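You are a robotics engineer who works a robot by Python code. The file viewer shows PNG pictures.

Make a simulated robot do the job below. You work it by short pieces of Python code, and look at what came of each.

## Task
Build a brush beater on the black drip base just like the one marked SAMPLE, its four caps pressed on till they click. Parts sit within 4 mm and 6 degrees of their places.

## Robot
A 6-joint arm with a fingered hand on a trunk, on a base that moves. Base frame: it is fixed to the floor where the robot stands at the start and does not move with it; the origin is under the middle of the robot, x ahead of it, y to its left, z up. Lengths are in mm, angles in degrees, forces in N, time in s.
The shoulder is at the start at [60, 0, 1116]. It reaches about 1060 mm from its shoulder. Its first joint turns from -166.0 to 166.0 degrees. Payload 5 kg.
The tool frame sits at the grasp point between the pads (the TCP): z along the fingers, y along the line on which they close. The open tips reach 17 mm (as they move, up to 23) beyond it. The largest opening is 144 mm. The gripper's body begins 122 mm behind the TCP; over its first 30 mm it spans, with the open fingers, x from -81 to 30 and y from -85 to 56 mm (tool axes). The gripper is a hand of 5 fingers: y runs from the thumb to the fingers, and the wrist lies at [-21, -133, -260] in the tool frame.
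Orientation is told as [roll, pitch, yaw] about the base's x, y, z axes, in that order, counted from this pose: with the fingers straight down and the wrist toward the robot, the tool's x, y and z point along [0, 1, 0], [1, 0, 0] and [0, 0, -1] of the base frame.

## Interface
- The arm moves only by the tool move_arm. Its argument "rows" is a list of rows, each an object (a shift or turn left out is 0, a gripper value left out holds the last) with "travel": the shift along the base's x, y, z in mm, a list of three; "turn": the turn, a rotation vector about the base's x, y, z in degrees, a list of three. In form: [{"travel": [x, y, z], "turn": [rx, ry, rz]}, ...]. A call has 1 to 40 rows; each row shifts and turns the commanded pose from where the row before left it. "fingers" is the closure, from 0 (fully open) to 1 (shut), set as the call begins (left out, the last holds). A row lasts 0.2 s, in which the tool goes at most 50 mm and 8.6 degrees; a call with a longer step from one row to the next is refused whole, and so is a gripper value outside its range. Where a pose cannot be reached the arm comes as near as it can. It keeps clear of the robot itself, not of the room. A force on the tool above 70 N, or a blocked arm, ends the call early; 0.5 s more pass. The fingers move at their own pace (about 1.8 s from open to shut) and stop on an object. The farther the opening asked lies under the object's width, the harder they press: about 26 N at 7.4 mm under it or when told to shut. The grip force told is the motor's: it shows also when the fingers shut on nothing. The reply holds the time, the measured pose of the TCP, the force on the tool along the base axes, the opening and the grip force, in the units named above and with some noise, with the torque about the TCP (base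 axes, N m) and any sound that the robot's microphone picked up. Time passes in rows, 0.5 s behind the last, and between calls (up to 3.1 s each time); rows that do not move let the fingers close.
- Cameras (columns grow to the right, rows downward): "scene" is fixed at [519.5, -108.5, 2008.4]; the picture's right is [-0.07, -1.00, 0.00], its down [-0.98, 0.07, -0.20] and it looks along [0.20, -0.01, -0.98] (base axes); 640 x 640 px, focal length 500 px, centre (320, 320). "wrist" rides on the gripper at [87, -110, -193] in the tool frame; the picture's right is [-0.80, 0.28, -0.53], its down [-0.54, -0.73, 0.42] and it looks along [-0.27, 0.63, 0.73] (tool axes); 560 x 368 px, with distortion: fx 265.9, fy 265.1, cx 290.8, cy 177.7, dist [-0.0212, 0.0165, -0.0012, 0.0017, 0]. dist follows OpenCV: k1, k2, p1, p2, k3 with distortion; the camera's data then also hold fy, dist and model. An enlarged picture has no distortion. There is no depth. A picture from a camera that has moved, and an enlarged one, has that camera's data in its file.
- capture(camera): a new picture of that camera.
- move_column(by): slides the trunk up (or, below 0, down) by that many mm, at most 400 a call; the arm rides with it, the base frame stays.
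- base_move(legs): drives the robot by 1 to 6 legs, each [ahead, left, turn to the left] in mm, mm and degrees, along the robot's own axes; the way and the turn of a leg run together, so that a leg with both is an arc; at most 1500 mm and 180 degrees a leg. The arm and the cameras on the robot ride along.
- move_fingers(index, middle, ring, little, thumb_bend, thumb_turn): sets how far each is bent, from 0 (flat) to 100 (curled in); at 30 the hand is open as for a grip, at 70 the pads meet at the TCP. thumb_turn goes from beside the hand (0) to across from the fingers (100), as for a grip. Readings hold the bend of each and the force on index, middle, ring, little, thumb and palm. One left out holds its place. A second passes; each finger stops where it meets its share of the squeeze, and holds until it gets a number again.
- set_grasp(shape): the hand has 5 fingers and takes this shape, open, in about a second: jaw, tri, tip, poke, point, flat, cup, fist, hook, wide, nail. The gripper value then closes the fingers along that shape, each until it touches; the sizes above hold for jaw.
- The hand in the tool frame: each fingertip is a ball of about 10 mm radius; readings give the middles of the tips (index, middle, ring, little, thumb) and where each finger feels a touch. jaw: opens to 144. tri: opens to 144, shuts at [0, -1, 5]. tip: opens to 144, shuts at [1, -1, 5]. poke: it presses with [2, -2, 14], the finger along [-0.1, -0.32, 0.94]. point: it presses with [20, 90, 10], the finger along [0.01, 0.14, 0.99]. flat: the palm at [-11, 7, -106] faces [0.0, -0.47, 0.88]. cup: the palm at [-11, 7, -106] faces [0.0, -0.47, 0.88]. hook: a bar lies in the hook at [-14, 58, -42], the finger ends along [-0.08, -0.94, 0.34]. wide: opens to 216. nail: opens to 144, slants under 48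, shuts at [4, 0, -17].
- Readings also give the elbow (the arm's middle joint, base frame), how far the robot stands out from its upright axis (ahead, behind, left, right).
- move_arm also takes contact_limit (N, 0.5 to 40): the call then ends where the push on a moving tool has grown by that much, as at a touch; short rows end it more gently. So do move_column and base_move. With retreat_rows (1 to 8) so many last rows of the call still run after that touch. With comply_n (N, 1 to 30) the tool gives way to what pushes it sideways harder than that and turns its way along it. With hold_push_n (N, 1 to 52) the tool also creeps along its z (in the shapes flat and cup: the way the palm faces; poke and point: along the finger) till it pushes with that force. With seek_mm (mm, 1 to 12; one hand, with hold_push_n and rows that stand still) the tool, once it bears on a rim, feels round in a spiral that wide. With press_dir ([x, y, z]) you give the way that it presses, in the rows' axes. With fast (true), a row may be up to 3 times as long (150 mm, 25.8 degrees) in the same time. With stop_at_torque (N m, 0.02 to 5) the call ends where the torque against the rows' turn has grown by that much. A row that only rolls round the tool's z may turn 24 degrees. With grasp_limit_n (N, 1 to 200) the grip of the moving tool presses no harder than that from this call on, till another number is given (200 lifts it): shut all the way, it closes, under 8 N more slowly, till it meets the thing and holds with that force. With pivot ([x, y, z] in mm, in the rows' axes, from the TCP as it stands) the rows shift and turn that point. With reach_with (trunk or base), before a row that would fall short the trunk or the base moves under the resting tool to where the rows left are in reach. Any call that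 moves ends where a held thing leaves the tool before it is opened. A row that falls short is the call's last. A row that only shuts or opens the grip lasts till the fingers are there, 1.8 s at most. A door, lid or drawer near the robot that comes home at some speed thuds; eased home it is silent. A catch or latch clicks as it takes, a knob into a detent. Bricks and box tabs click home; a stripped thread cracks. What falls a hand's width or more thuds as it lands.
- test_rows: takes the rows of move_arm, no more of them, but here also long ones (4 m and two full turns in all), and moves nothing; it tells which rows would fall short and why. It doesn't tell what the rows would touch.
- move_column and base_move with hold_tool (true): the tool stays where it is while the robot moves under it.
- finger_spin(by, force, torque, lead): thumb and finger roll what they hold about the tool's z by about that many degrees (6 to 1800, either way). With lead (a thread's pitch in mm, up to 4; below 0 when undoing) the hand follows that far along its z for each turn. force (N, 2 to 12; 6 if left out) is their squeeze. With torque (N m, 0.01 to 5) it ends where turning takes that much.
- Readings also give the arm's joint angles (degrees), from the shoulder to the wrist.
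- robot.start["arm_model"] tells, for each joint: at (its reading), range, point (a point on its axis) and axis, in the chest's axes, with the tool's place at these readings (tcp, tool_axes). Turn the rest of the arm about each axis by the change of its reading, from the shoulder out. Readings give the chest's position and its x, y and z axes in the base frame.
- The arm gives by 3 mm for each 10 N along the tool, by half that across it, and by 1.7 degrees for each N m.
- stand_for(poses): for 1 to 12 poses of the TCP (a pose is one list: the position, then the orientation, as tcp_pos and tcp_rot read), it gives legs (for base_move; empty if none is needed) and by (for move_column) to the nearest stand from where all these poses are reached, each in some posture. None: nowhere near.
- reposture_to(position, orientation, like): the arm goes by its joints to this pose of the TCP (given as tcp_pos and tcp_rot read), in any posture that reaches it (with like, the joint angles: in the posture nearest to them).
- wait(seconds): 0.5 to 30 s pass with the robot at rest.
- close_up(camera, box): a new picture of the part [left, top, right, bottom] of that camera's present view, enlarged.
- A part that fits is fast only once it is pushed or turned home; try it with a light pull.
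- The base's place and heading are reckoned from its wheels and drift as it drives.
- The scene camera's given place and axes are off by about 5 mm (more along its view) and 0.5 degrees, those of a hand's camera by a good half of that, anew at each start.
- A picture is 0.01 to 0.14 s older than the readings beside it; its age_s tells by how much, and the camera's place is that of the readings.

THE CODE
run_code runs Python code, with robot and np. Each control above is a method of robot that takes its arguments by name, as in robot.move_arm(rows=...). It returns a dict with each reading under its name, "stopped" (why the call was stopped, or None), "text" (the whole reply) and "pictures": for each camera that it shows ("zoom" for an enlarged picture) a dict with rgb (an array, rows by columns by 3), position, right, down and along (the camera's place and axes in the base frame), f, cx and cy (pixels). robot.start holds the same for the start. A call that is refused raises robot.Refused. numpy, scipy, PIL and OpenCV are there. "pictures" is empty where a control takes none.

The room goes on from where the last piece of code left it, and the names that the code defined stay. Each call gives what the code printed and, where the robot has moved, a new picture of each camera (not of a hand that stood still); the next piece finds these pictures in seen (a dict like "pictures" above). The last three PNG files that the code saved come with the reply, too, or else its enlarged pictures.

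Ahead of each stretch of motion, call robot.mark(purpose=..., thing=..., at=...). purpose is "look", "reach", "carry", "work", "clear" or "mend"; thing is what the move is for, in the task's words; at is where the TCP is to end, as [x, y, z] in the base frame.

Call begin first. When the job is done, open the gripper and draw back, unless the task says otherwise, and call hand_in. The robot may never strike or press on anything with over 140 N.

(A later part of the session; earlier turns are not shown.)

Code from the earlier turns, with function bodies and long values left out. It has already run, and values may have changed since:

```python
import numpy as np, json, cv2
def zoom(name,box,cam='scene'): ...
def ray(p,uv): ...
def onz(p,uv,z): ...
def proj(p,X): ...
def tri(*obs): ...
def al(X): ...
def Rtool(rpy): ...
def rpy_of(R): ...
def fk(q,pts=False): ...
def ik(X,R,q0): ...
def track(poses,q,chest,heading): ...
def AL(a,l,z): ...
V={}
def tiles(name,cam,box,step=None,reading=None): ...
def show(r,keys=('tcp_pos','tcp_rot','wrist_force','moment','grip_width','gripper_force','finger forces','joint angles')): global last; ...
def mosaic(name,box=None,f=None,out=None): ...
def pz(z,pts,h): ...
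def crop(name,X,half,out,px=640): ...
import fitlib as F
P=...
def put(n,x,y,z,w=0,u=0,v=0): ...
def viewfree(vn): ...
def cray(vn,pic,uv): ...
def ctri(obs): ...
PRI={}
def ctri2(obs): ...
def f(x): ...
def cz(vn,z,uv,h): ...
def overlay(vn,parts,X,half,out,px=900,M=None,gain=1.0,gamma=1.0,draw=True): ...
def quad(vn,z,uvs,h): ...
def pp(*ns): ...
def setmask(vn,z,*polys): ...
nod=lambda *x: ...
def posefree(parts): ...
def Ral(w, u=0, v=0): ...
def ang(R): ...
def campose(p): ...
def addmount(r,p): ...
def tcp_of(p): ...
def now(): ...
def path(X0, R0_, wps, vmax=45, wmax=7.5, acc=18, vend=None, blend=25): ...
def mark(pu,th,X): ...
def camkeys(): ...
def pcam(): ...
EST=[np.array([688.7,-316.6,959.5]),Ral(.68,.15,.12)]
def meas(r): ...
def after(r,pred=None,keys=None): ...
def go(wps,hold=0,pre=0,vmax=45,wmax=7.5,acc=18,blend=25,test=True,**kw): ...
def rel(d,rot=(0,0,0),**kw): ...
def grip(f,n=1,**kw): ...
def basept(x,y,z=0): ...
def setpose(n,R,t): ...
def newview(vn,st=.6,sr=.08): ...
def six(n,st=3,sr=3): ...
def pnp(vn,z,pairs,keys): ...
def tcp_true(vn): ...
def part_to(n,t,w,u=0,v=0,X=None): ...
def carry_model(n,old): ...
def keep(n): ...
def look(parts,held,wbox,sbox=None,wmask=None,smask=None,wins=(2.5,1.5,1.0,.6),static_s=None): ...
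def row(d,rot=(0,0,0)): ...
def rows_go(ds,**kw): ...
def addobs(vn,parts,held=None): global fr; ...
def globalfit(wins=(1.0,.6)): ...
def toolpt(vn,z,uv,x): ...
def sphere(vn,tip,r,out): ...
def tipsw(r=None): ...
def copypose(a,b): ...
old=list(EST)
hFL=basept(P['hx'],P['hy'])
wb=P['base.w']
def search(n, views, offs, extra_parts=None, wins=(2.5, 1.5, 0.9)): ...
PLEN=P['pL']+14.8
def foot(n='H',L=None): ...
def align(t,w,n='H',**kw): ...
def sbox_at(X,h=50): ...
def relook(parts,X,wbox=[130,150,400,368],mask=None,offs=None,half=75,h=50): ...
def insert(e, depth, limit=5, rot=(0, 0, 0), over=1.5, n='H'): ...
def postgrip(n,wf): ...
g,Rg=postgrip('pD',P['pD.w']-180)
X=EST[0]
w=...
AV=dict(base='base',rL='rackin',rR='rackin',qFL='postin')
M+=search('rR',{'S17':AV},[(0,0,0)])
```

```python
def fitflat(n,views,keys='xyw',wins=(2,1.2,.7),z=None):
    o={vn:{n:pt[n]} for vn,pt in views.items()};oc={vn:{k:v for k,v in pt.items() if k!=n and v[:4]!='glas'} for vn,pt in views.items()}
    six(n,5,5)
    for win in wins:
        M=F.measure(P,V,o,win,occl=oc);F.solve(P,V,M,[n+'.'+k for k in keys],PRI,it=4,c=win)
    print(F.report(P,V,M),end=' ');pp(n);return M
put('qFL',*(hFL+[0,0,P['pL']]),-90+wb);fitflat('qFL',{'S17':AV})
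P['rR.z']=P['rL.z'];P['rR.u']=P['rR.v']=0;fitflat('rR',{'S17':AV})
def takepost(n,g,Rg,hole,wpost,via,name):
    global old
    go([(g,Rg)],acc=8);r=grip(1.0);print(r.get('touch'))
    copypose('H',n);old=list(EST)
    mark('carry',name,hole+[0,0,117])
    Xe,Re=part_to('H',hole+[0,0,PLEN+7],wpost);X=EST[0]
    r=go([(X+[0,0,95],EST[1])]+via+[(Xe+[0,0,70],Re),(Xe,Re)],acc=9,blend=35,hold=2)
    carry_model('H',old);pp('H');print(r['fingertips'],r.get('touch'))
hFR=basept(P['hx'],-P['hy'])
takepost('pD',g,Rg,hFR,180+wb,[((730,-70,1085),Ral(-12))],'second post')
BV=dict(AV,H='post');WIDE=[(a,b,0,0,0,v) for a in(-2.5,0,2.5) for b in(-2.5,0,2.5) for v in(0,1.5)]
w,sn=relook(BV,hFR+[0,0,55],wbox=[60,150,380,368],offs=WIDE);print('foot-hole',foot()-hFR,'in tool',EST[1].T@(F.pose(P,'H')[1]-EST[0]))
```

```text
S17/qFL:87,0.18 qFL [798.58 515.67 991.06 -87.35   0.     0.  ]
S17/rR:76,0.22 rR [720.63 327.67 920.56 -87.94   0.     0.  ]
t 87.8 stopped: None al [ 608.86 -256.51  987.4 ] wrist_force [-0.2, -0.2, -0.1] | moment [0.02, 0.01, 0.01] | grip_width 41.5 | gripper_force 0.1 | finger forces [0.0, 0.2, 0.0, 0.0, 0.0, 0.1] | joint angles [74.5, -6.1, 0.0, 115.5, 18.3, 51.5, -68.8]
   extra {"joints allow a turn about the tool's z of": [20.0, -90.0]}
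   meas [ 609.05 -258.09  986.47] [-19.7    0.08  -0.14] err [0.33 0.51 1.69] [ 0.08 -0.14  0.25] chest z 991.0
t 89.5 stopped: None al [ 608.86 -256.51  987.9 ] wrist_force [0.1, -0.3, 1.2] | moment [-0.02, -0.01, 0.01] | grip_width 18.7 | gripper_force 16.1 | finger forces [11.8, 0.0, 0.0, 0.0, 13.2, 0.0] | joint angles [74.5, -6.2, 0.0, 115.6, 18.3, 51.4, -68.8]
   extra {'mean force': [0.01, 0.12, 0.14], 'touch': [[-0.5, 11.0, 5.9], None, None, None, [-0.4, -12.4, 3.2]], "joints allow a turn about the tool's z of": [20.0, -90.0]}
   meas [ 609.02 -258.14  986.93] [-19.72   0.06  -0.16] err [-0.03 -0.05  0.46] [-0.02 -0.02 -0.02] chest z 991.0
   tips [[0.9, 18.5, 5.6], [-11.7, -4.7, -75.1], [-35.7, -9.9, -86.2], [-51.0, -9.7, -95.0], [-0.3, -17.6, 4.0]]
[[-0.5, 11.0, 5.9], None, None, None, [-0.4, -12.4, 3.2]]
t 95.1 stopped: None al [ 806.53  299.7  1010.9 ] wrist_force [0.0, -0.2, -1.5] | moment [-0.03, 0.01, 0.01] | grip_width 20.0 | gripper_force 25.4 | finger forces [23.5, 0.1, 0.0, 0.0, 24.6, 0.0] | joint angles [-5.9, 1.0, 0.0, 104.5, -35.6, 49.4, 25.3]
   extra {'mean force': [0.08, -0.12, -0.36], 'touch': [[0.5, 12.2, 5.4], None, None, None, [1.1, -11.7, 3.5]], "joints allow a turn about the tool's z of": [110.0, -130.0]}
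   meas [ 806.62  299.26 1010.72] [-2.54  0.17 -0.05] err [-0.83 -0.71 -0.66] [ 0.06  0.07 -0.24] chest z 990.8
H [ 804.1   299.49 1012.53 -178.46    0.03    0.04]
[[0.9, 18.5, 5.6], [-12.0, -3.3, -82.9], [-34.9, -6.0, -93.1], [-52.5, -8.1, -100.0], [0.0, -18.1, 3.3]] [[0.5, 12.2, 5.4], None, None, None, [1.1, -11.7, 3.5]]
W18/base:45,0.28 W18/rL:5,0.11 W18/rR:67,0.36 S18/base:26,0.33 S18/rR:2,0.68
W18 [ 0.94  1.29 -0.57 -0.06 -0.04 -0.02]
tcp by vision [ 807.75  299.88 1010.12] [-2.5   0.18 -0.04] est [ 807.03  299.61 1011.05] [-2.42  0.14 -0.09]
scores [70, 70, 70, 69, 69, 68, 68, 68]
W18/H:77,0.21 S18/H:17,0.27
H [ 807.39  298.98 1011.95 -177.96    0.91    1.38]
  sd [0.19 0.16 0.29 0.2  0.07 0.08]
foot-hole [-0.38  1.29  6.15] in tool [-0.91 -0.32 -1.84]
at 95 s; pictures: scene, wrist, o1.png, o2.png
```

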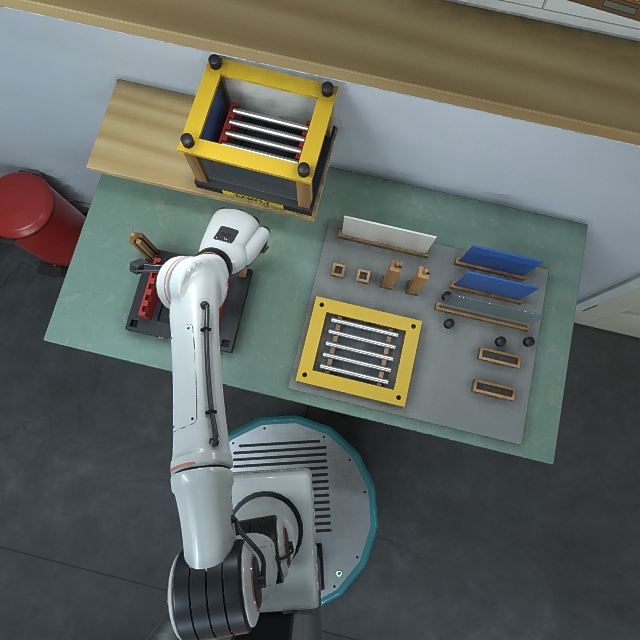

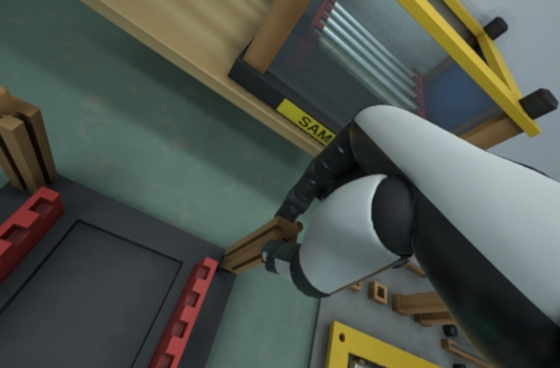

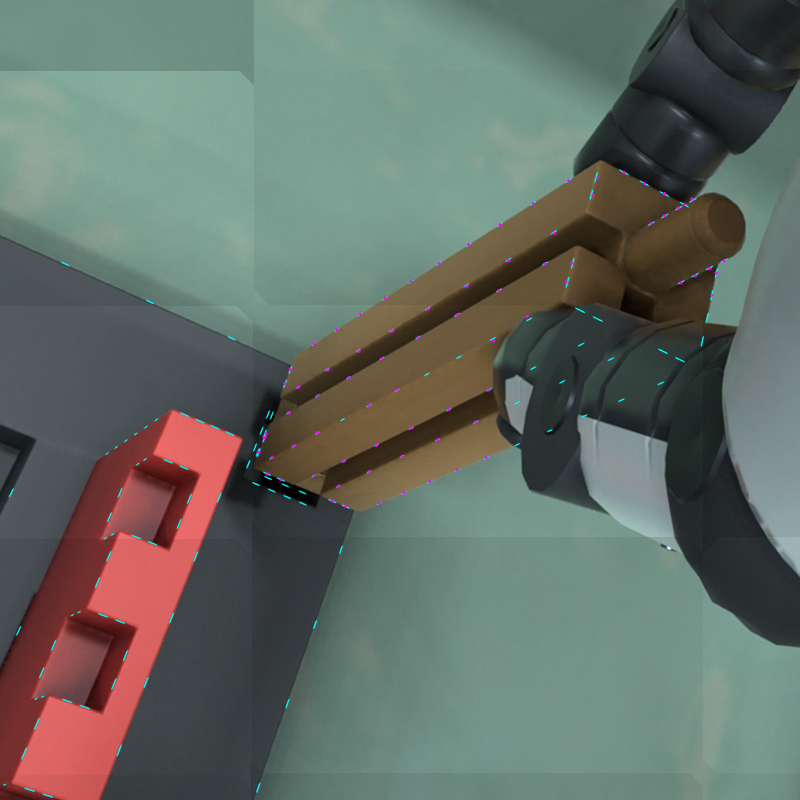

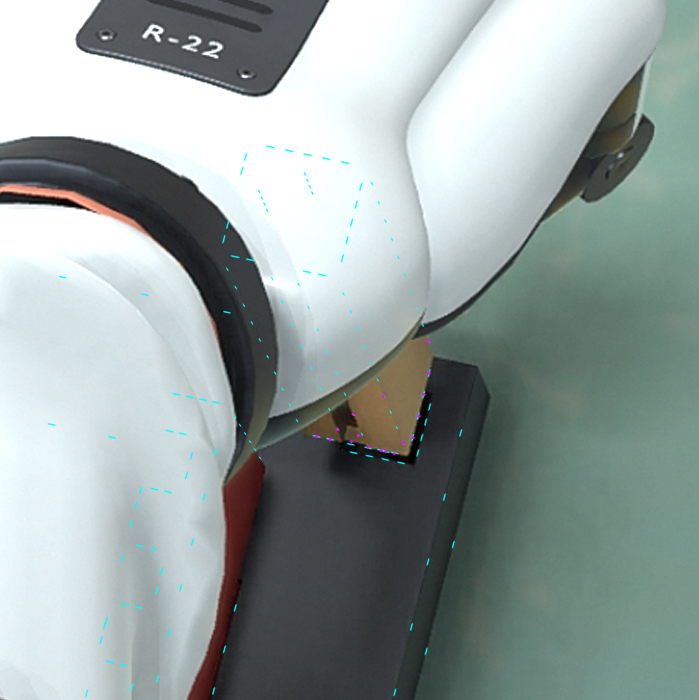

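```python
M=F.measure(P,V,{sn:dict(H='post',base='base'),w:dict(H='post',base='base')},.8)
overlay(sn,BV,hFR+[0,0,20],25,'o2',700,M,1.3);overlay(w,BV,hFR+[0,0,20],25,'o1',700,M,1.3)
tiles('Wsam','wrist',[220,0,560,170]);mosaic('Wsam',out='m1');
```

```text
at 95 s; pictures: o2.png, o1.png, m1.png
```

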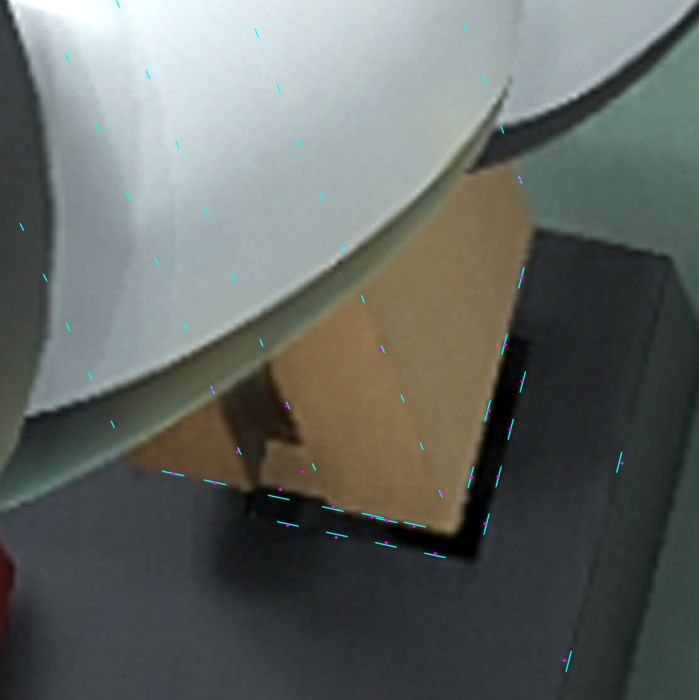

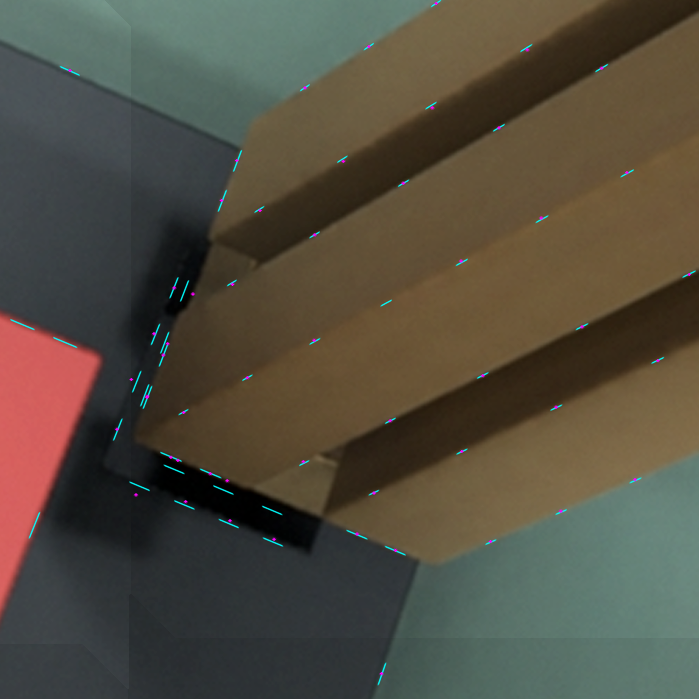

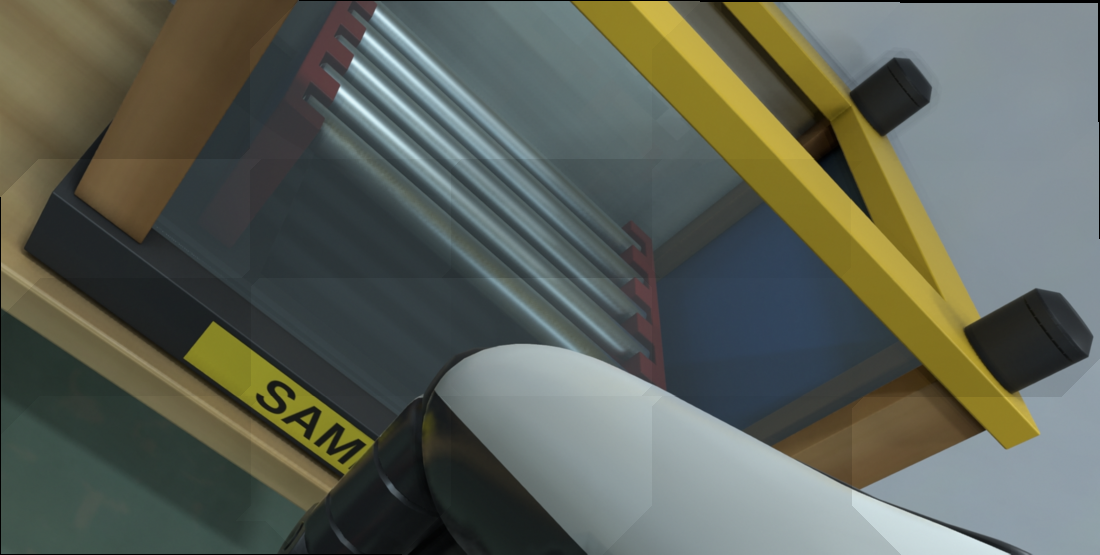

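```python
align(hFR+[0,0,PLEN+2.2],180+wb)
w,sn=relook(BV,hFR+[0,0,55],wbox=[60,150,380,368]);e=foot()-hFR;print('foot-hole',e)
if np.abs(e[:2]).max()<2.2 and abs(P['H.u'])<.7 and abs(P['H.v'])<.7: r=insert(e,14.8,over=1)
```

```text
t 96.0 stopped: None al [ 803.83  300.63 1008.  ] wrist_force [-0.9, -0.1, -0.4] | moment [0.0, 0.02, -0.01] | grip_width 20.0 | gripper_force 26.5 | finger forces [23.5, 0.1, 0.0, 0.0, 24.6, 0.1] | joint angles [-7.1, 0.2, 0.0, 106.2, -39.3, 48.4, 29.7]
   extra {'touch': [[0.5, 11.7, 4.7], None, None, None, [1.4, -12.0, 2.8]], "joints allow a turn about the tool's z of": [110.0, -130.0]}
   meas [ 803.87  300.3  1007.83] [-2.98 -0.85 -1.44] err [-1.06 -0.41  1.61] [-0.11 -0.03 -0.1 ] chest z 990.8
W19/base:45,0.24 W19/rR:67,0.38 S19/base:29,0.47 S19/rR:8,0.60
W19 [ 0.84  0.84 -0.85 -0.04 -0.09 -0.04]
tcp by vision [ 804.97  300.6  1007.04] [-2.99 -0.87 -1.51] est [ 803.87  300.3  1007.83] [-2.98 -0.85 -1.44]
scores [68, 68, 68, 68, 68]
W19/H:79,0.25 S19/H:14,0.19
H [ 804.68  299.6  1008.82 -178.4    -0.02   -0.03]
  sd [0.18 0.15 0.26 0.19 0.07 0.08]
foot-hole [ 0.24 -0.3   2.96]
t 98.3 stopped: None al [804.34 301.31 990.3 ] wrist_force [0.4, -0.4, 0.1] | moment [0.02, -0.02, -0.01] | grip_width 20.1 | gripper_force 26.3 | finger forces [23.7, 0.0, 0.1, 0.0, 24.7, 0.0] | joint angles [-7.2, 0.9, 0.0, 108.1, -39.9, 45.8, 32.3]
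   extra {'touch': [[1.1, 12.1, 5.0], None, None, None, [1.0, -11.9, 2.9]], "joints allow a turn about the tool's z of": [110.0, -140.0]}
   meas [803.84 301.11 989.9 ] [-3.04 -0.77 -1.41] err [-0.89  0.21  1.62] [ 0.11  0.1  -0.04] chest z 990.8
went down 17.137815080732366 of 17.75513032003771
H [ 803.55  300.1   991.68 -178.45    0.08    0.07]
at 98 s; pictures: scene, wrist, o1.png, o2.png
```

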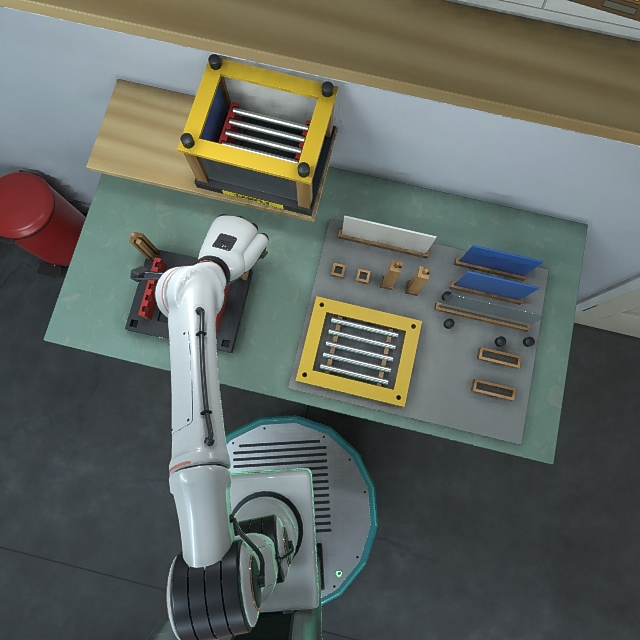

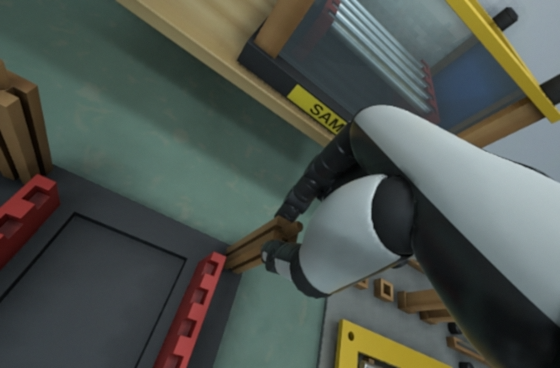

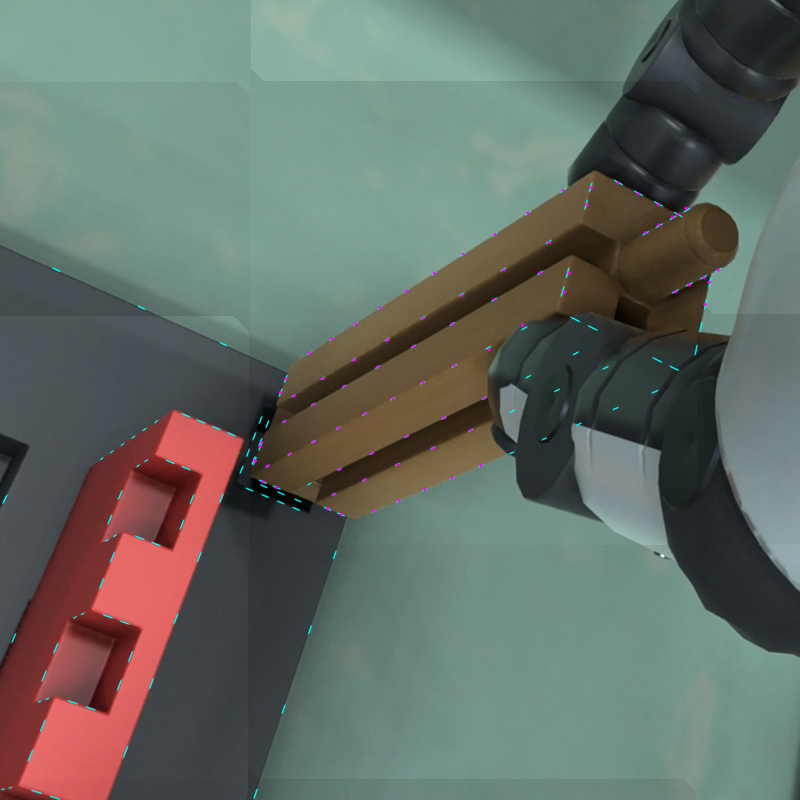

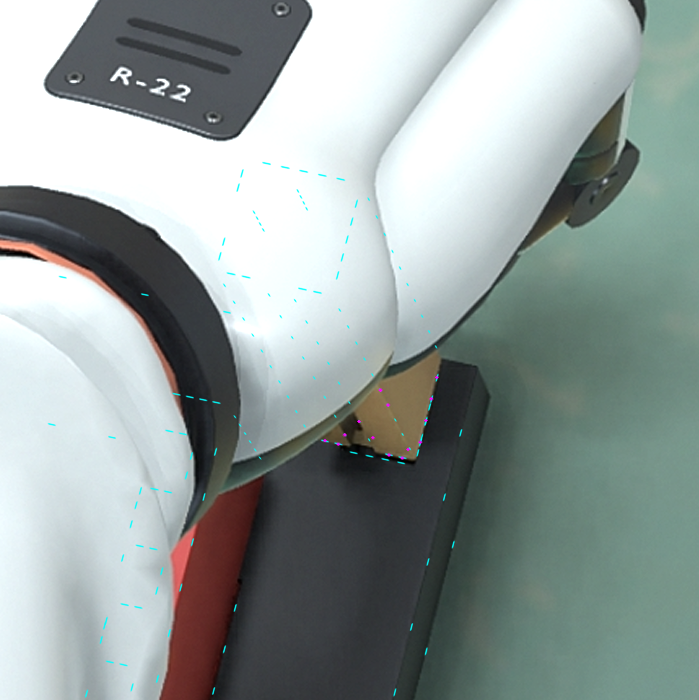

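```python
def postgrip(n,wf):
    R=Ral(wf-2.5,0,0);return np.array([P[n+'.x'],P[n+'.y'],P[n+'.z']])-R@np.array([0,-1.0,-3.4]),R
mark('clear','second post',EST[0]+[0,0,55])
r=grip(.72)
put('qFR',*(hFR+[0,0,P['pL']]),180+wb)
g,Rg=postgrip('pB',P['pB.w']);mark('reach','third post',g)
X=EST[0]
r=go([(X+[0,0,62],EST[1]),((815,100,1055),Ral(-2)),(g+[0,0,68],Rg),(g+[0,0,40],Rg)],acc=14,blend=30,hold=1)
TB=dict(frame='frame',pA='postin',pB='postin',white='long',h1='hold',h2='hold')
w,sn,M=look(TB,[],[40,80,340,368],None,V['W3']['mask']);overlay(w,TB,g+[0,20,-50],90,'o1',700,M,1.3)
tiles('S20','scene',[105,215,260,360]);AV['qFR']='postin';M=fitflat('qFR',{'S20':AV});print(hFR);overlay('S20',AV,(730,410,900),170,'o2',900,M,1.3)
```

```text
t 99.8 stopped: None al [804.34 301.31 990.1 ] wrist_force [-0.3, 0.2, 0.0] | moment [0.03, 0.01, -0.02] | grip_width 41.3 | gripper_force 0.1 | finger forces [0.0, 0.1, 0.1, 0.0, 0.0, 0.0] | joint angles [-7.2, 0.9, 0.0, 108.1, -39.9, 45.8, 32.3]
   extra {'mean force': [0.0, -0.09, 0.41], "joints allow a turn about the tool's z of": [110.0, -140.0]}
   meas [803.82 301.05 989.69] [-3.09 -0.82 -1.45] err [-0.02 -0.05 -0.22] [-0.06 -0.04 -0.05] chest z 990.8
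   tips [[0.1, 29.9, 4.8], [-11.8, -5.2, -70.7], [-35.6, -10.2, -79.8], [-51.9, -11.5, -90.9], [-0.1, -31.9, 4.2]]
t 103.9 stopped: None al [ 873.95  -93.73 1024.5 ] wrist_force [0.2, 0.4, -0.1] | moment [-0.01, 0.02, 0.01] | grip_width 41.8 | gripper_force 0.0 | finger forces [0.0, 0.0, 0.0, 0.0, 0.1, 0.0] | joint angles [41.3, 12.7, 0.0, 88.4, 4.1, 52.8, -44.7]
   extra {"joints allow a turn about the tool's z of": [130.0, -80.0]}
   meas [ 873.57  -93.79 1024.47] [-2.04 -0.13  0.18] err [-0.03 -0.18 -1.11] [-0.13  0.18 -0.07] chest z 990.6
W20/frame:29,0.32 W20/pA:62,0.33 W20/pB:51,0.46 W20/white:38,0.11 W20/h1:53,0.38 W20/h2:47,0.30
W20 [ 0.55 -0.03 -0.51 -0.1  -0.07  0.01]
tcp by vision [ 873.99  -94.2  1024.23] [-2.07 -0.16  0.18] est [ 873.58  -93.7  1025.03] [-2.   -0.06  0.09]
S20/qFR:74,0.11 qFR [804.37 300.02 991.06 181.11   0.     0.  ]
[804.51 299.84 870.96]
at 104 s; pictures: scene, wrist, o1.png, o2.png
```

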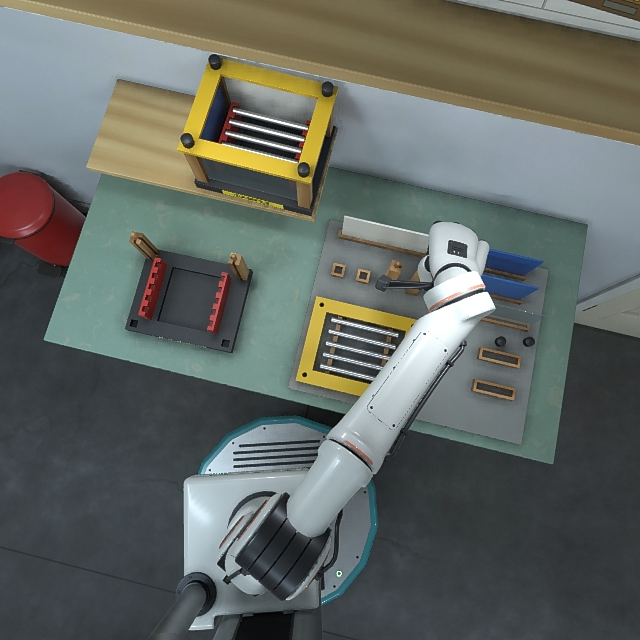

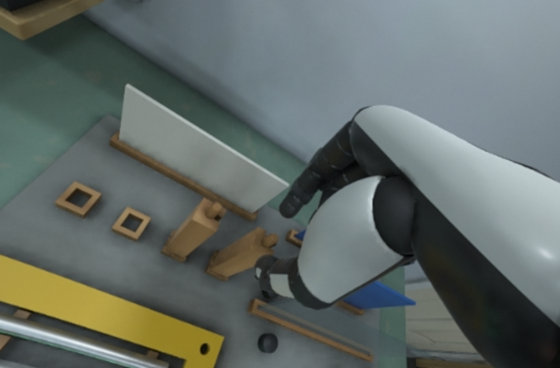

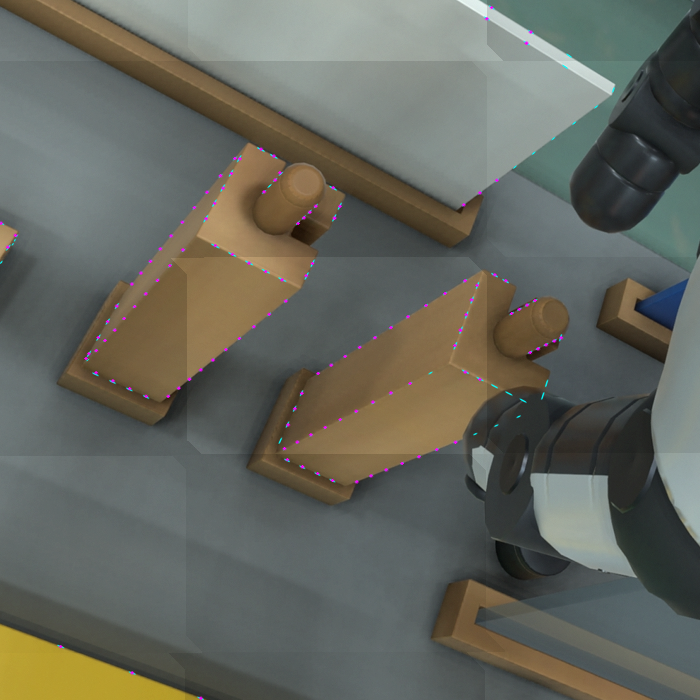

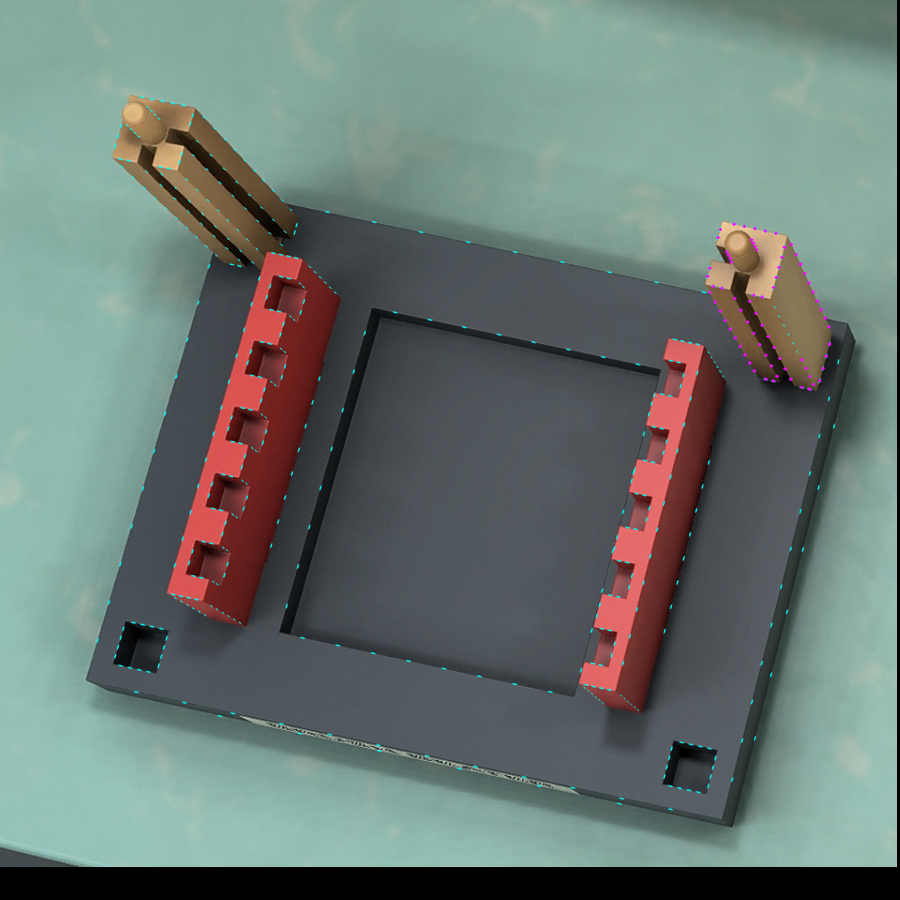

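```python
hNL=basept(-P['hx'],P['hy']);hNR=basept(-P['hx'],-P['hy'])
takepost('pB',g,Rg,hNL,wb,[((780,-85,1085),Ral(-2)),((765,100,1085),Ral(0)),((695,310,1085),Ral(0))],'third post')
BV=dict(AV,H='post')
w,sn=relook(BV,hNL+[0,0,55],wbox=[150,130,400,368],offs=WIDE);print('foot-hole',foot()-hNL,'in tool',EST[1].T@(F.pose(P,'H')[1]-EST[0]))
```

```text
t 105.2 stopped: None al [874.9  -93.74 985.5 ] wrist_force [0.1, -0.7, 0.9] | moment [0.04, 0.01, 0.02] | grip_width 41.8 | gripper_force 0.0 | finger forces [0.0, 0.1, 0.1, 0.0, 0.0, 0.1] | joint angles [41.5, 13.7, 0.0, 92.8, 8.8, 46.8, -46.8]
   extra {"joints allow a turn about the tool's z of": [130.0, -90.0]}
   meas [874.67 -93.77 985.53] [-1.53 -0.08 -0.2 ] err [ 1.07 -0.16 -0.05] [-0.08 -0.2   0.44] chest z 990.6
t 106.9 stopped: None al [874.96 -93.62 985.7 ] wrist_force [-0.1, -1.0, -0.4] | moment [0.02, 0.02, 0.01] | grip_width 17.2 | gripper_force 24.5 | finger forces [22.6, 0.0, 0.0, 0.0, 21.2, 0.0] | joint angles [41.5, 13.6, 0.0, 92.8, 8.8, 46.8, -46.8]
   extra {'mean force': [-0.06, 0.05, 0.15], 'touch': [[2.4, 13.2, 5.2], None, None, None, [-1.3, -11.6, 4.0]], "joints allow a turn about the tool's z of": [130.0, -90.0]}
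   meas [874.69 -93.63 985.77] [-1.58 -0.02 -0.22] err [0.55 0.05 0.21] [ 0.01 -0.12  0.16] chest z 990.6
   tips [[1.6, 16.8, 4.3], [-12.6, -6.1, -76.6], [-35.0, -8.8, -87.2], [-51.1, -10.1, -94.7], [-1.3, -18.6, 3.5]]
[[2.4, 13.2, 5.2], None, None, None, [-1.3, -11.6, 4.0]]
t 113.1 stopped: None al [ 632.12  512.84 1009.8 ] wrist_force [-0.5, 0.1, -0.8] | moment [-0.01, 0.01, 0.02] | grip_width 17.1 | gripper_force 25.8 | finger forces [24.3, 0.0, 0.1, 0.0, 24.3, 0.1] | joint angles [-40.5, 1.8, 0.0, 103.7, -55.8, 69.2, 54.8]
   extra {'mean force': [0.04, -0.08, -0.52], 'touch': [[2.8, 12.7, 4.3], None, None, None, [1.6, -10.4, 3.9]], "joints allow a turn about the tool's z of": [90.0, -160.0]}
   meas [ 632.49  513.06 1009.96] [-0.66  0.13  0.11] err [-1.55  2.07  0.42] [ 0.16  0.27 -0.13] chest z 992.0
H [ 630.69  513.11 1013.29    1.54    0.16    0.27]
[[3.6, 17.3, 5.7], [-11.9, -3.7, -82.6], [-35.7, -6.9, -93.3], [-51.3, -7.4, -99.3], [1.4, -19.0, 3.6]] [[2.8, 12.7, 4.3], None, None, None, [1.6, -10.4, 3.9]]
W21/base:65,0.64 W21/rL:6,1.05 W21/rR:31,0.57 W21/qFL:48,0.09 S21/base:42,0.17 S21/rL:80,0.12
W21 [ 0.91 -0.7  -0.98 -0.02 -0.03  0.07]
tcp by vision [ 633.97  512.66 1009.23] [-0.66  0.15  0.2 ] est [ 632.49  513.06 1009.96] [-0.66  0.13  0.11]
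scores [69, 69, 69, 69, 66, 44, 39, 32]
W21/H:55,0.27 S21/H:37,0.14
H [ 635.49  513.06 1014.13   -2.22    2.04    2.36]
  sd [0.12 0.1  0.2  0.2  0.06 0.07]
foot-hole [-2.28  6.81  8.47] in tool [ 0.42  1.5  -4.91]
at 113 s; pictures: scene, wrist, o1.png, o2.png
```

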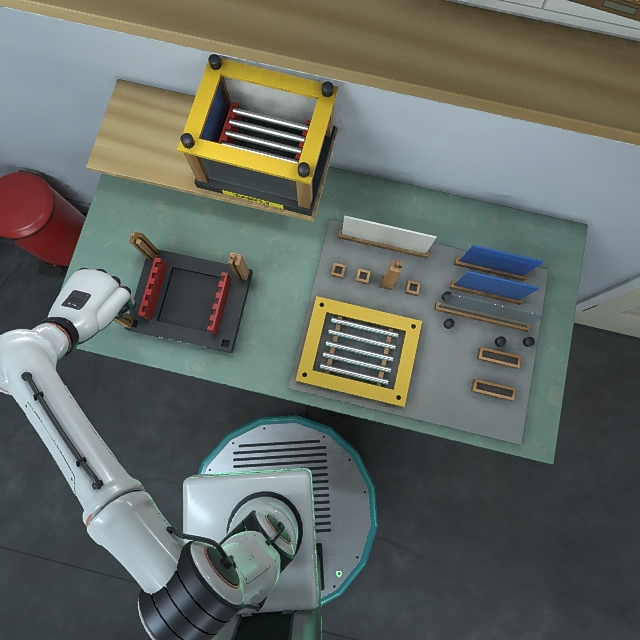

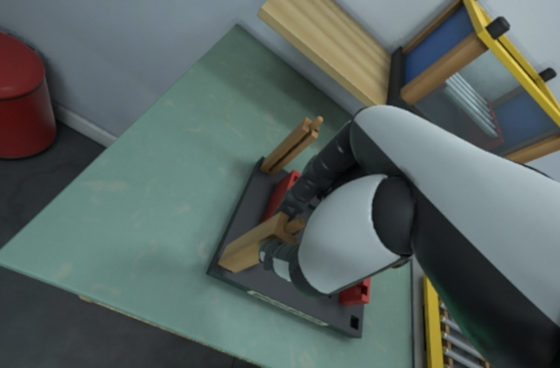

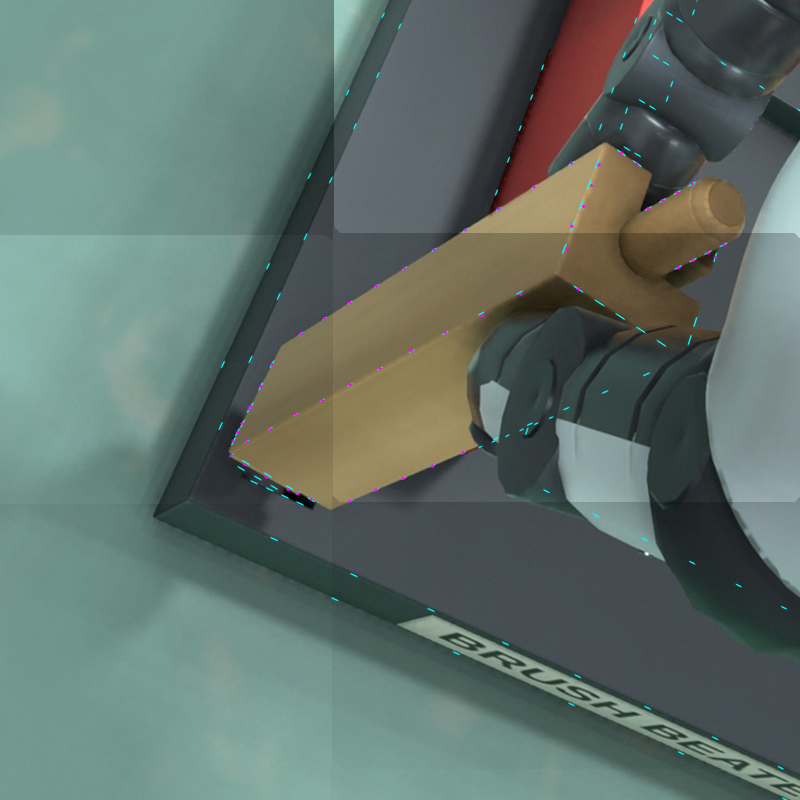

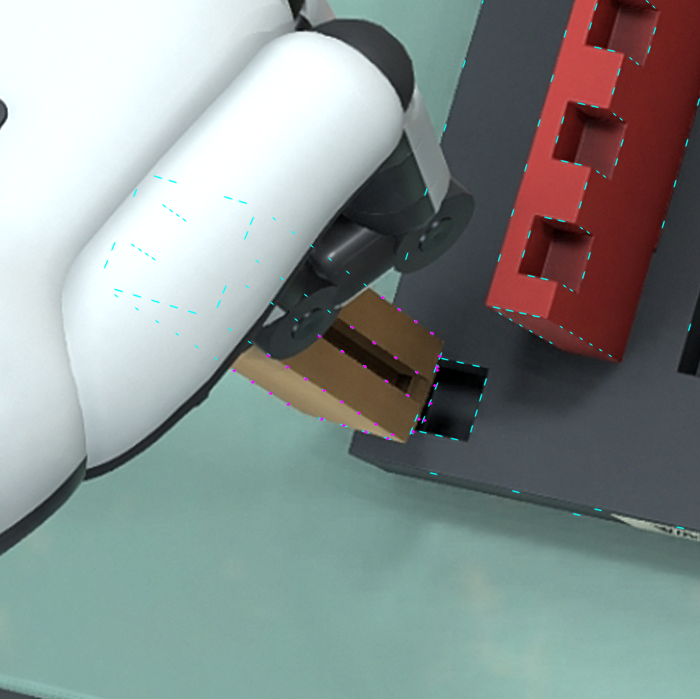

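```python
align(hNL+[0,0,PLEN+2.2],wb)
w,sn=relook(BV,hNL+[0,0,55],wbox=[150,130,400,368]);e=foot()-hNL;print('foot-hole',e)
if np.abs(e[:2]).max()<2.2 and abs(P['H.u'])<.7 and abs(P['H.v'])<.7: r=insert(e,14.8,over=1.2,rot=(0,0,wb-P['H.w']))
```

```text
t 114.7 stopped: None al [ 629.56  508.36 1004.8 ] wrist_force [-0.4, 0.7, -0.1] | moment [0.01, 0.01, 0.0] | grip_width 17.1 | gripper_force 25.6 | finger forces [24.3, 0.1, 0.0, 0.1, 24.3, 0.0] | joint angles [-41.5, 0.5, 0.0, 106.8, -58.2, 66.2, 55.0]
   extra {'touch': [[2.5, 12.8, 5.1], None, None, None, [2.5, -10.8, 4.3]], "joints allow a turn about the tool's z of": [100.0, -160.0]}
   meas [ 629.88  508.53 1003.51] [ 3.41 -1.58 -2.33] err [-1.07 -1.87  0.4 ] [ 0.15 -0.04  0.18] chest z 992.0
W22/base:75,0.65 W22/rR:39,0.31 W22/qFL:51,0.13 S22/base:37,0.25 S22/rL:82,0.14
W22 [ 0.49  0.34  0.39  0.03 -0.03 -0.02]
tcp by vision [ 630.75  509.07 1002.64] [ 3.33 -1.58 -2.29] est [ 629.88  508.53 1003.51] [ 3.41 -1.58 -2.33]
scores [68, 67, 66, 65, 64]
W22/H:54,0.24 S22/H:36,0.11
H [ 631.94  509.75 1007.7     1.91    0.23   -0.01]
  sd [0.13 0.09 0.2  0.22 0.05 0.07]
foot-hole [-0.26 -0.75  1.84]
t 116.9 stopped: None al [629.98 511.32 988.4 ] wrist_force [-0.2, -0.1, 2.2] | moment [-0.04, 0.04, 0.03] | grip_width 17.1 | gripper_force 26.1 | finger forces [24.3, 0.1, 0.0, 0.0, 24.7, 0.1] | joint angles [-41.6, 1.4, 0.0, 108.2, -58.5, 64.1, 57.6]
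   extra {'touch': [[3.6, 13.1, 5.9], None, None, None, [1.7, -11.2, 3.9]], "joints allow a turn about the tool's z of": [100.0, -160.0]}
   meas [630.21 510.98 987.09] [ 3.42 -1.61 -2.31] err [-0.8   1.16  2.28] [-0.04 -0.02  0.33] chest z 992.0
went down 15.554344714361378 of 16.63782171076871
H [631.4  511.66 992.14   2.     0.19  -0.03]
at 117 s; pictures: scene, wrist, o1.png, o2.png
```

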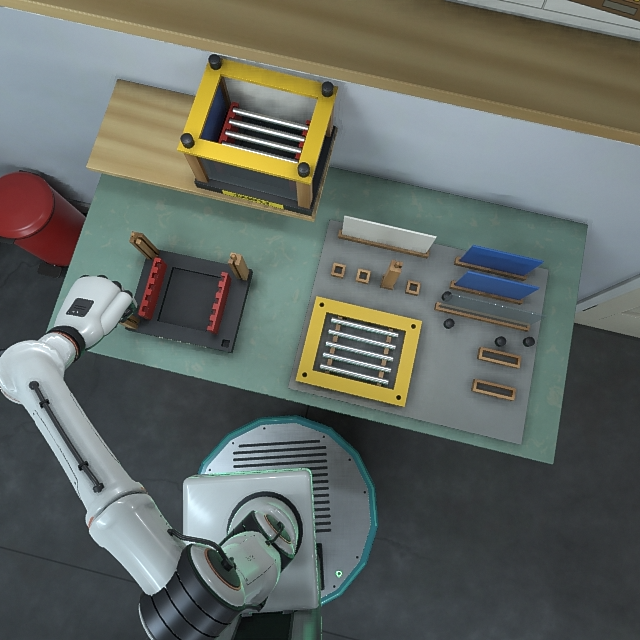

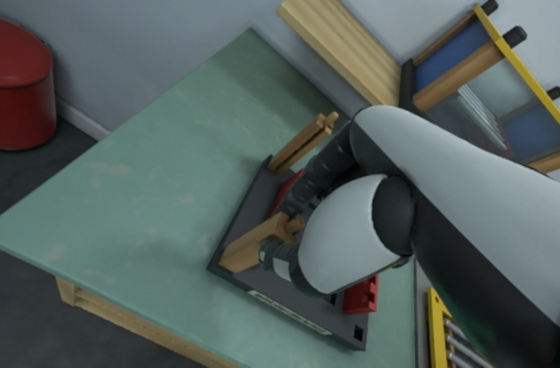

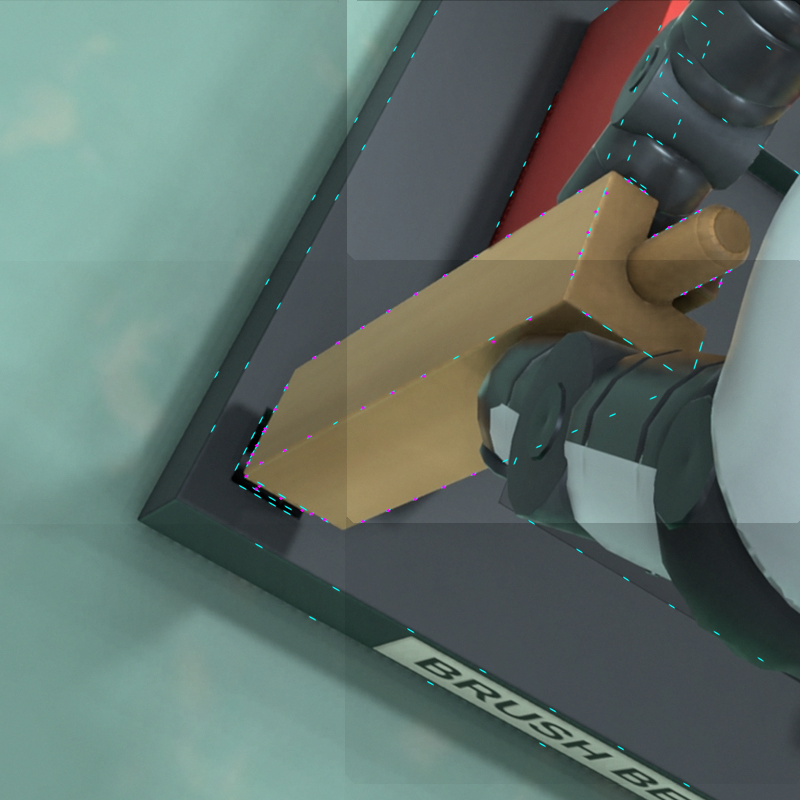

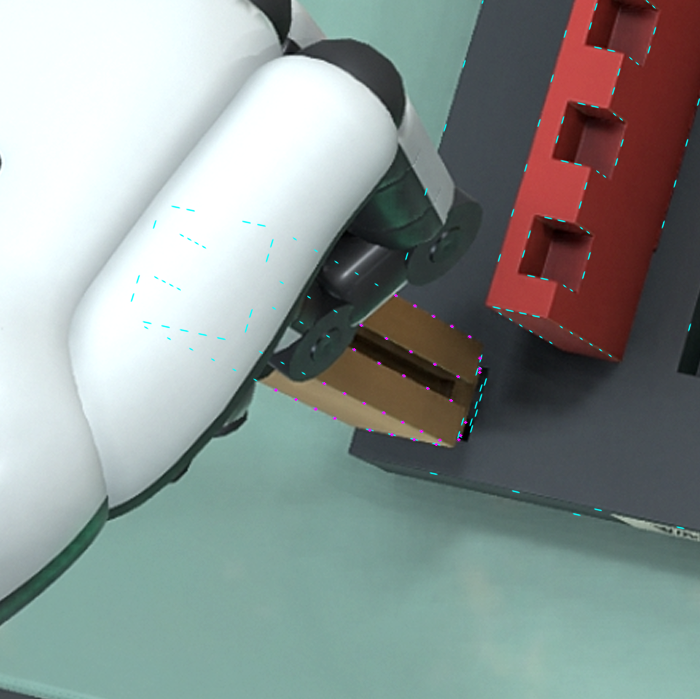

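```python
mark('clear','third post',EST[0]+[0,0,55])
r=grip(.72)
put('qNL',*(hNL+[0,0,P['pL']]),wb)
g,Rg=postgrip('pA',P['pA.w']+2);g=g+[-1,-.8,0];mark('reach','fourth post',g)
X=EST[0]
r=go([(X+[0,0,65],EST[1]),((720,270,1058),Ral(0)),(g+[0,0,68],Rg),(g+[0,0,40],Rg)],acc=14,blend=30,hold=1)
TB=dict(frame='frame',pA='postin',white='long',h1='hold',h2='hold')
w,sn,M=look(TB,[],[40,80,340,368],None,V['W3']['mask'])
tiles('S23','scene',[100,215,260,360]);AV['qNL']='postin';M=fitflat('qNL',{'S23':AV});print(hNL)
if np.linalg.norm(EST[0][:2]-g[:2])<2.5:
    takepost('pA',g,Rg,hNR,90+wb,[((775,90,1085),Ral(35))],'fourth post')
    BV=dict(AV,H='post')
    w,sn=relook(BV,hNR+[0,0,55],wbox=[130,100,400,368],offs=WIDE);print('foot-hole',foot()-hNR,'in tool',EST[1].T@(F.pose(P,'H')[1]-EST[0]))
```

```text
t 118.6 stopped: None al [630.11 511.26 987.9 ] wrist_force [-0.3, 0.1, -0.7] | moment [-0.03, 0.02, 0.0] | grip_width 41.4 | gripper_force 0.1 | finger forces [0.0, 0.0, 0.0, 0.1, 0.1, 0.0] | joint angles [-41.6, 1.4, 0.0, 108.3, -58.5, 64.1, 57.6]
   extra {'mean force': [-0.09, 0.21, 0.54], "joints allow a turn about the tool's z of": [100.0, -160.0]}
   meas [630.31 510.95 986.58] [ 3.41 -1.62 -2.31] err [ 0.1  -0.03 -0.5 ] [-0.  0. -0.] chest z 992.0
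   tips [[-0.5, 31.3, 5.9], [-11.9, -3.5, -69.4], [-35.3, -10.4, -79.1], [-52.6, -10.5, -88.3], [-0.3, -32.4, 4.3]]
t 123.5 stopped: None al [ 873.54  -35.22 1023.5 ] wrist_force [0.7, -0.5, -0.1] | moment [0.01, 0.02, 0.02] | grip_width 41.2 | gripper_force 0.1 | finger forces [0.0, 0.1, 0.0, 0.0, 0.0, 0.0] | joint angles [35.7, 9.2, 0.0, 93.1, 2.5, 49.7, -39.1]
   extra {"joints allow a turn about the tool's z of": [130.0, -90.0]}
   meas [ 873.85  -35.12 1023.59] [-0.37 -0.32 -0.24] err [ 1.78 -0.79 -2.06] [-0.31 -0.24 -0.45] chest z 990.2
W23/frame:37,0.26 W23/pA:42,0.22 W23/white:27,0.11 W23/h1:52,0.25 W23/h2:52,0.34
W23 [-0.82 -0.61 -0.4   0.09  0.15 -0.12]
tcp by vision [ 872.68  -35.57 1022.84] [-0.46 -0.24 -0.14] est [ 873.85  -35.12 1023.59] [-0.37 -0.32 -0.24]
S23/qNL:76,0.15 qNL [632.09 511.42 991.06   1.89   0.     0.  ]
[632.22 511.05 870.96]
t 124.7 stopped: None al [872.36 -33.81 989.7 ] wrist_force [-0.1, 0.4, 0.2] | moment [0.01, 0.0, -0.03] | grip_width 41.2 | gripper_force 0.0 | finger forces [0.0, 0.1, 0.0, 0.0, 0.1, 0.0] | joint angles [35.8, 10.1, 0.0, 97.1, 6.1, 44.5, -40.6]
   extra {"joints allow a turn about the tool's z of": [140.0, -100.0]}
   meas [871.46 -33.79 988.5 ] [ 0.13 -0.27 -0.13] err [-0.62  0.55  2.86] [-0.27 -0.13  0.06] chest z 990.2
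t 126.4 stopped: None al [871.26 -33.   987.5 ] wrist_force [0.7, 0.2, 0.1] | moment [0.07, -0.06, -0.02] | grip_width 16.6 | gripper_force 18.8 | finger forces [250.2, 0.0, 0.1, 0.1, 18.5, 0.0] | joint angles [35.7, 10.0, 0.0, 97.3, 6.3, 44.3, -40.6]
   extra {'mean force': [-0.05, 0.09, 0.11], 'touch': [[0.8, 11.6, 3.6], None, None, None, [0.7, -11.5, 3.1]], "joints allow a turn about the tool's z of": [140.0, -100.0]}
   meas [870.87 -33.29 986.6 ] [ 0.14 -0.17 -0.18] err [-0.59  0.5  -1.9 ] [ 0.09 -0.04  0.01] chest z 990.2
   tips [[2.4, 11.5, 4.9], [-12.8, -6.2, -75.6], [-35.2, -9.8, -85.6], [-51.3, -10.3, -95.5], [0.7, -18.9, 2.7]]
[[0.8, 11.6, 3.6], None, None, None, [0.7, -11.5, 3.1]]
t 132.1 stopped: None al [ 639.03  294.3  1009.8 ] wrist_force [-0.3, -0.5, 0.1] | moment [-0.02, 0.02, -0.02] | grip_width 14.7 | gripper_force 25.9 | finger forces [248.6, 0.0, 0.1, 0.0, 22.2, 0.1] | joint angles [9.9, -5.5, 0.0, 111.6, 13.4, 87.6, -120.7]
   extra {'mean force': [-0.06, 0.03, -0.5], 'touch': [[0.6, 11.9, 4.0], None, None, None, [1.2, -10.2, 3.1]], "joints allow a turn about the tool's z of": [290.0, -50.0]}
   meas [ 639.26  293.42 1010.29] [91.37  0.32  0.21] err [ 0.98 -0.38 -0.13] [0.13 0.38 0.14] chest z 992.1
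H [ 639.    294.82 1012.8    91.74    0.07    0.19]
[[2.4, 11.5, 4.9], [-12.3, -2.3, -83.7], [-34.9, -7.1, -92.8], [-52.5, -8.0, -100.9], [0.7, -18.9, 2.7]] [[0.6, 11.9, 4.0], None, None, None, [1.2, -10.2, 3.1]]
W24/base:55,0.48 W24/rL:16,0.23 W24/qFR:62,0.10 W24/qNL:73,0.17 S24/base:29,0.62
W24 [ 0.07  1.49 -0.45  0.02  0.07 -0.01]
tcp by vision [ 639.35  294.08 1010.27] [91.34  0.26  0.27] est [ 638.77  293.61 1010.35] [91.3   0.25  0.02]
scores [49, 49, 47, 46, 46, 22, 16, 16]
W24/H:46,0.11 S24/H:12,0.42
H [ 637.29  294.87 1014.84   90.89   -0.52   -1.7 ]
  sd [0.19 0.31 0.56 0.18 0.09 0.06]
foot-hole [ 2.77 -1.37  9.04] in tool [ 2.06  0.86 -4.55]
at 132 s; pictures: scene, wrist, o1.png, o2.png
```

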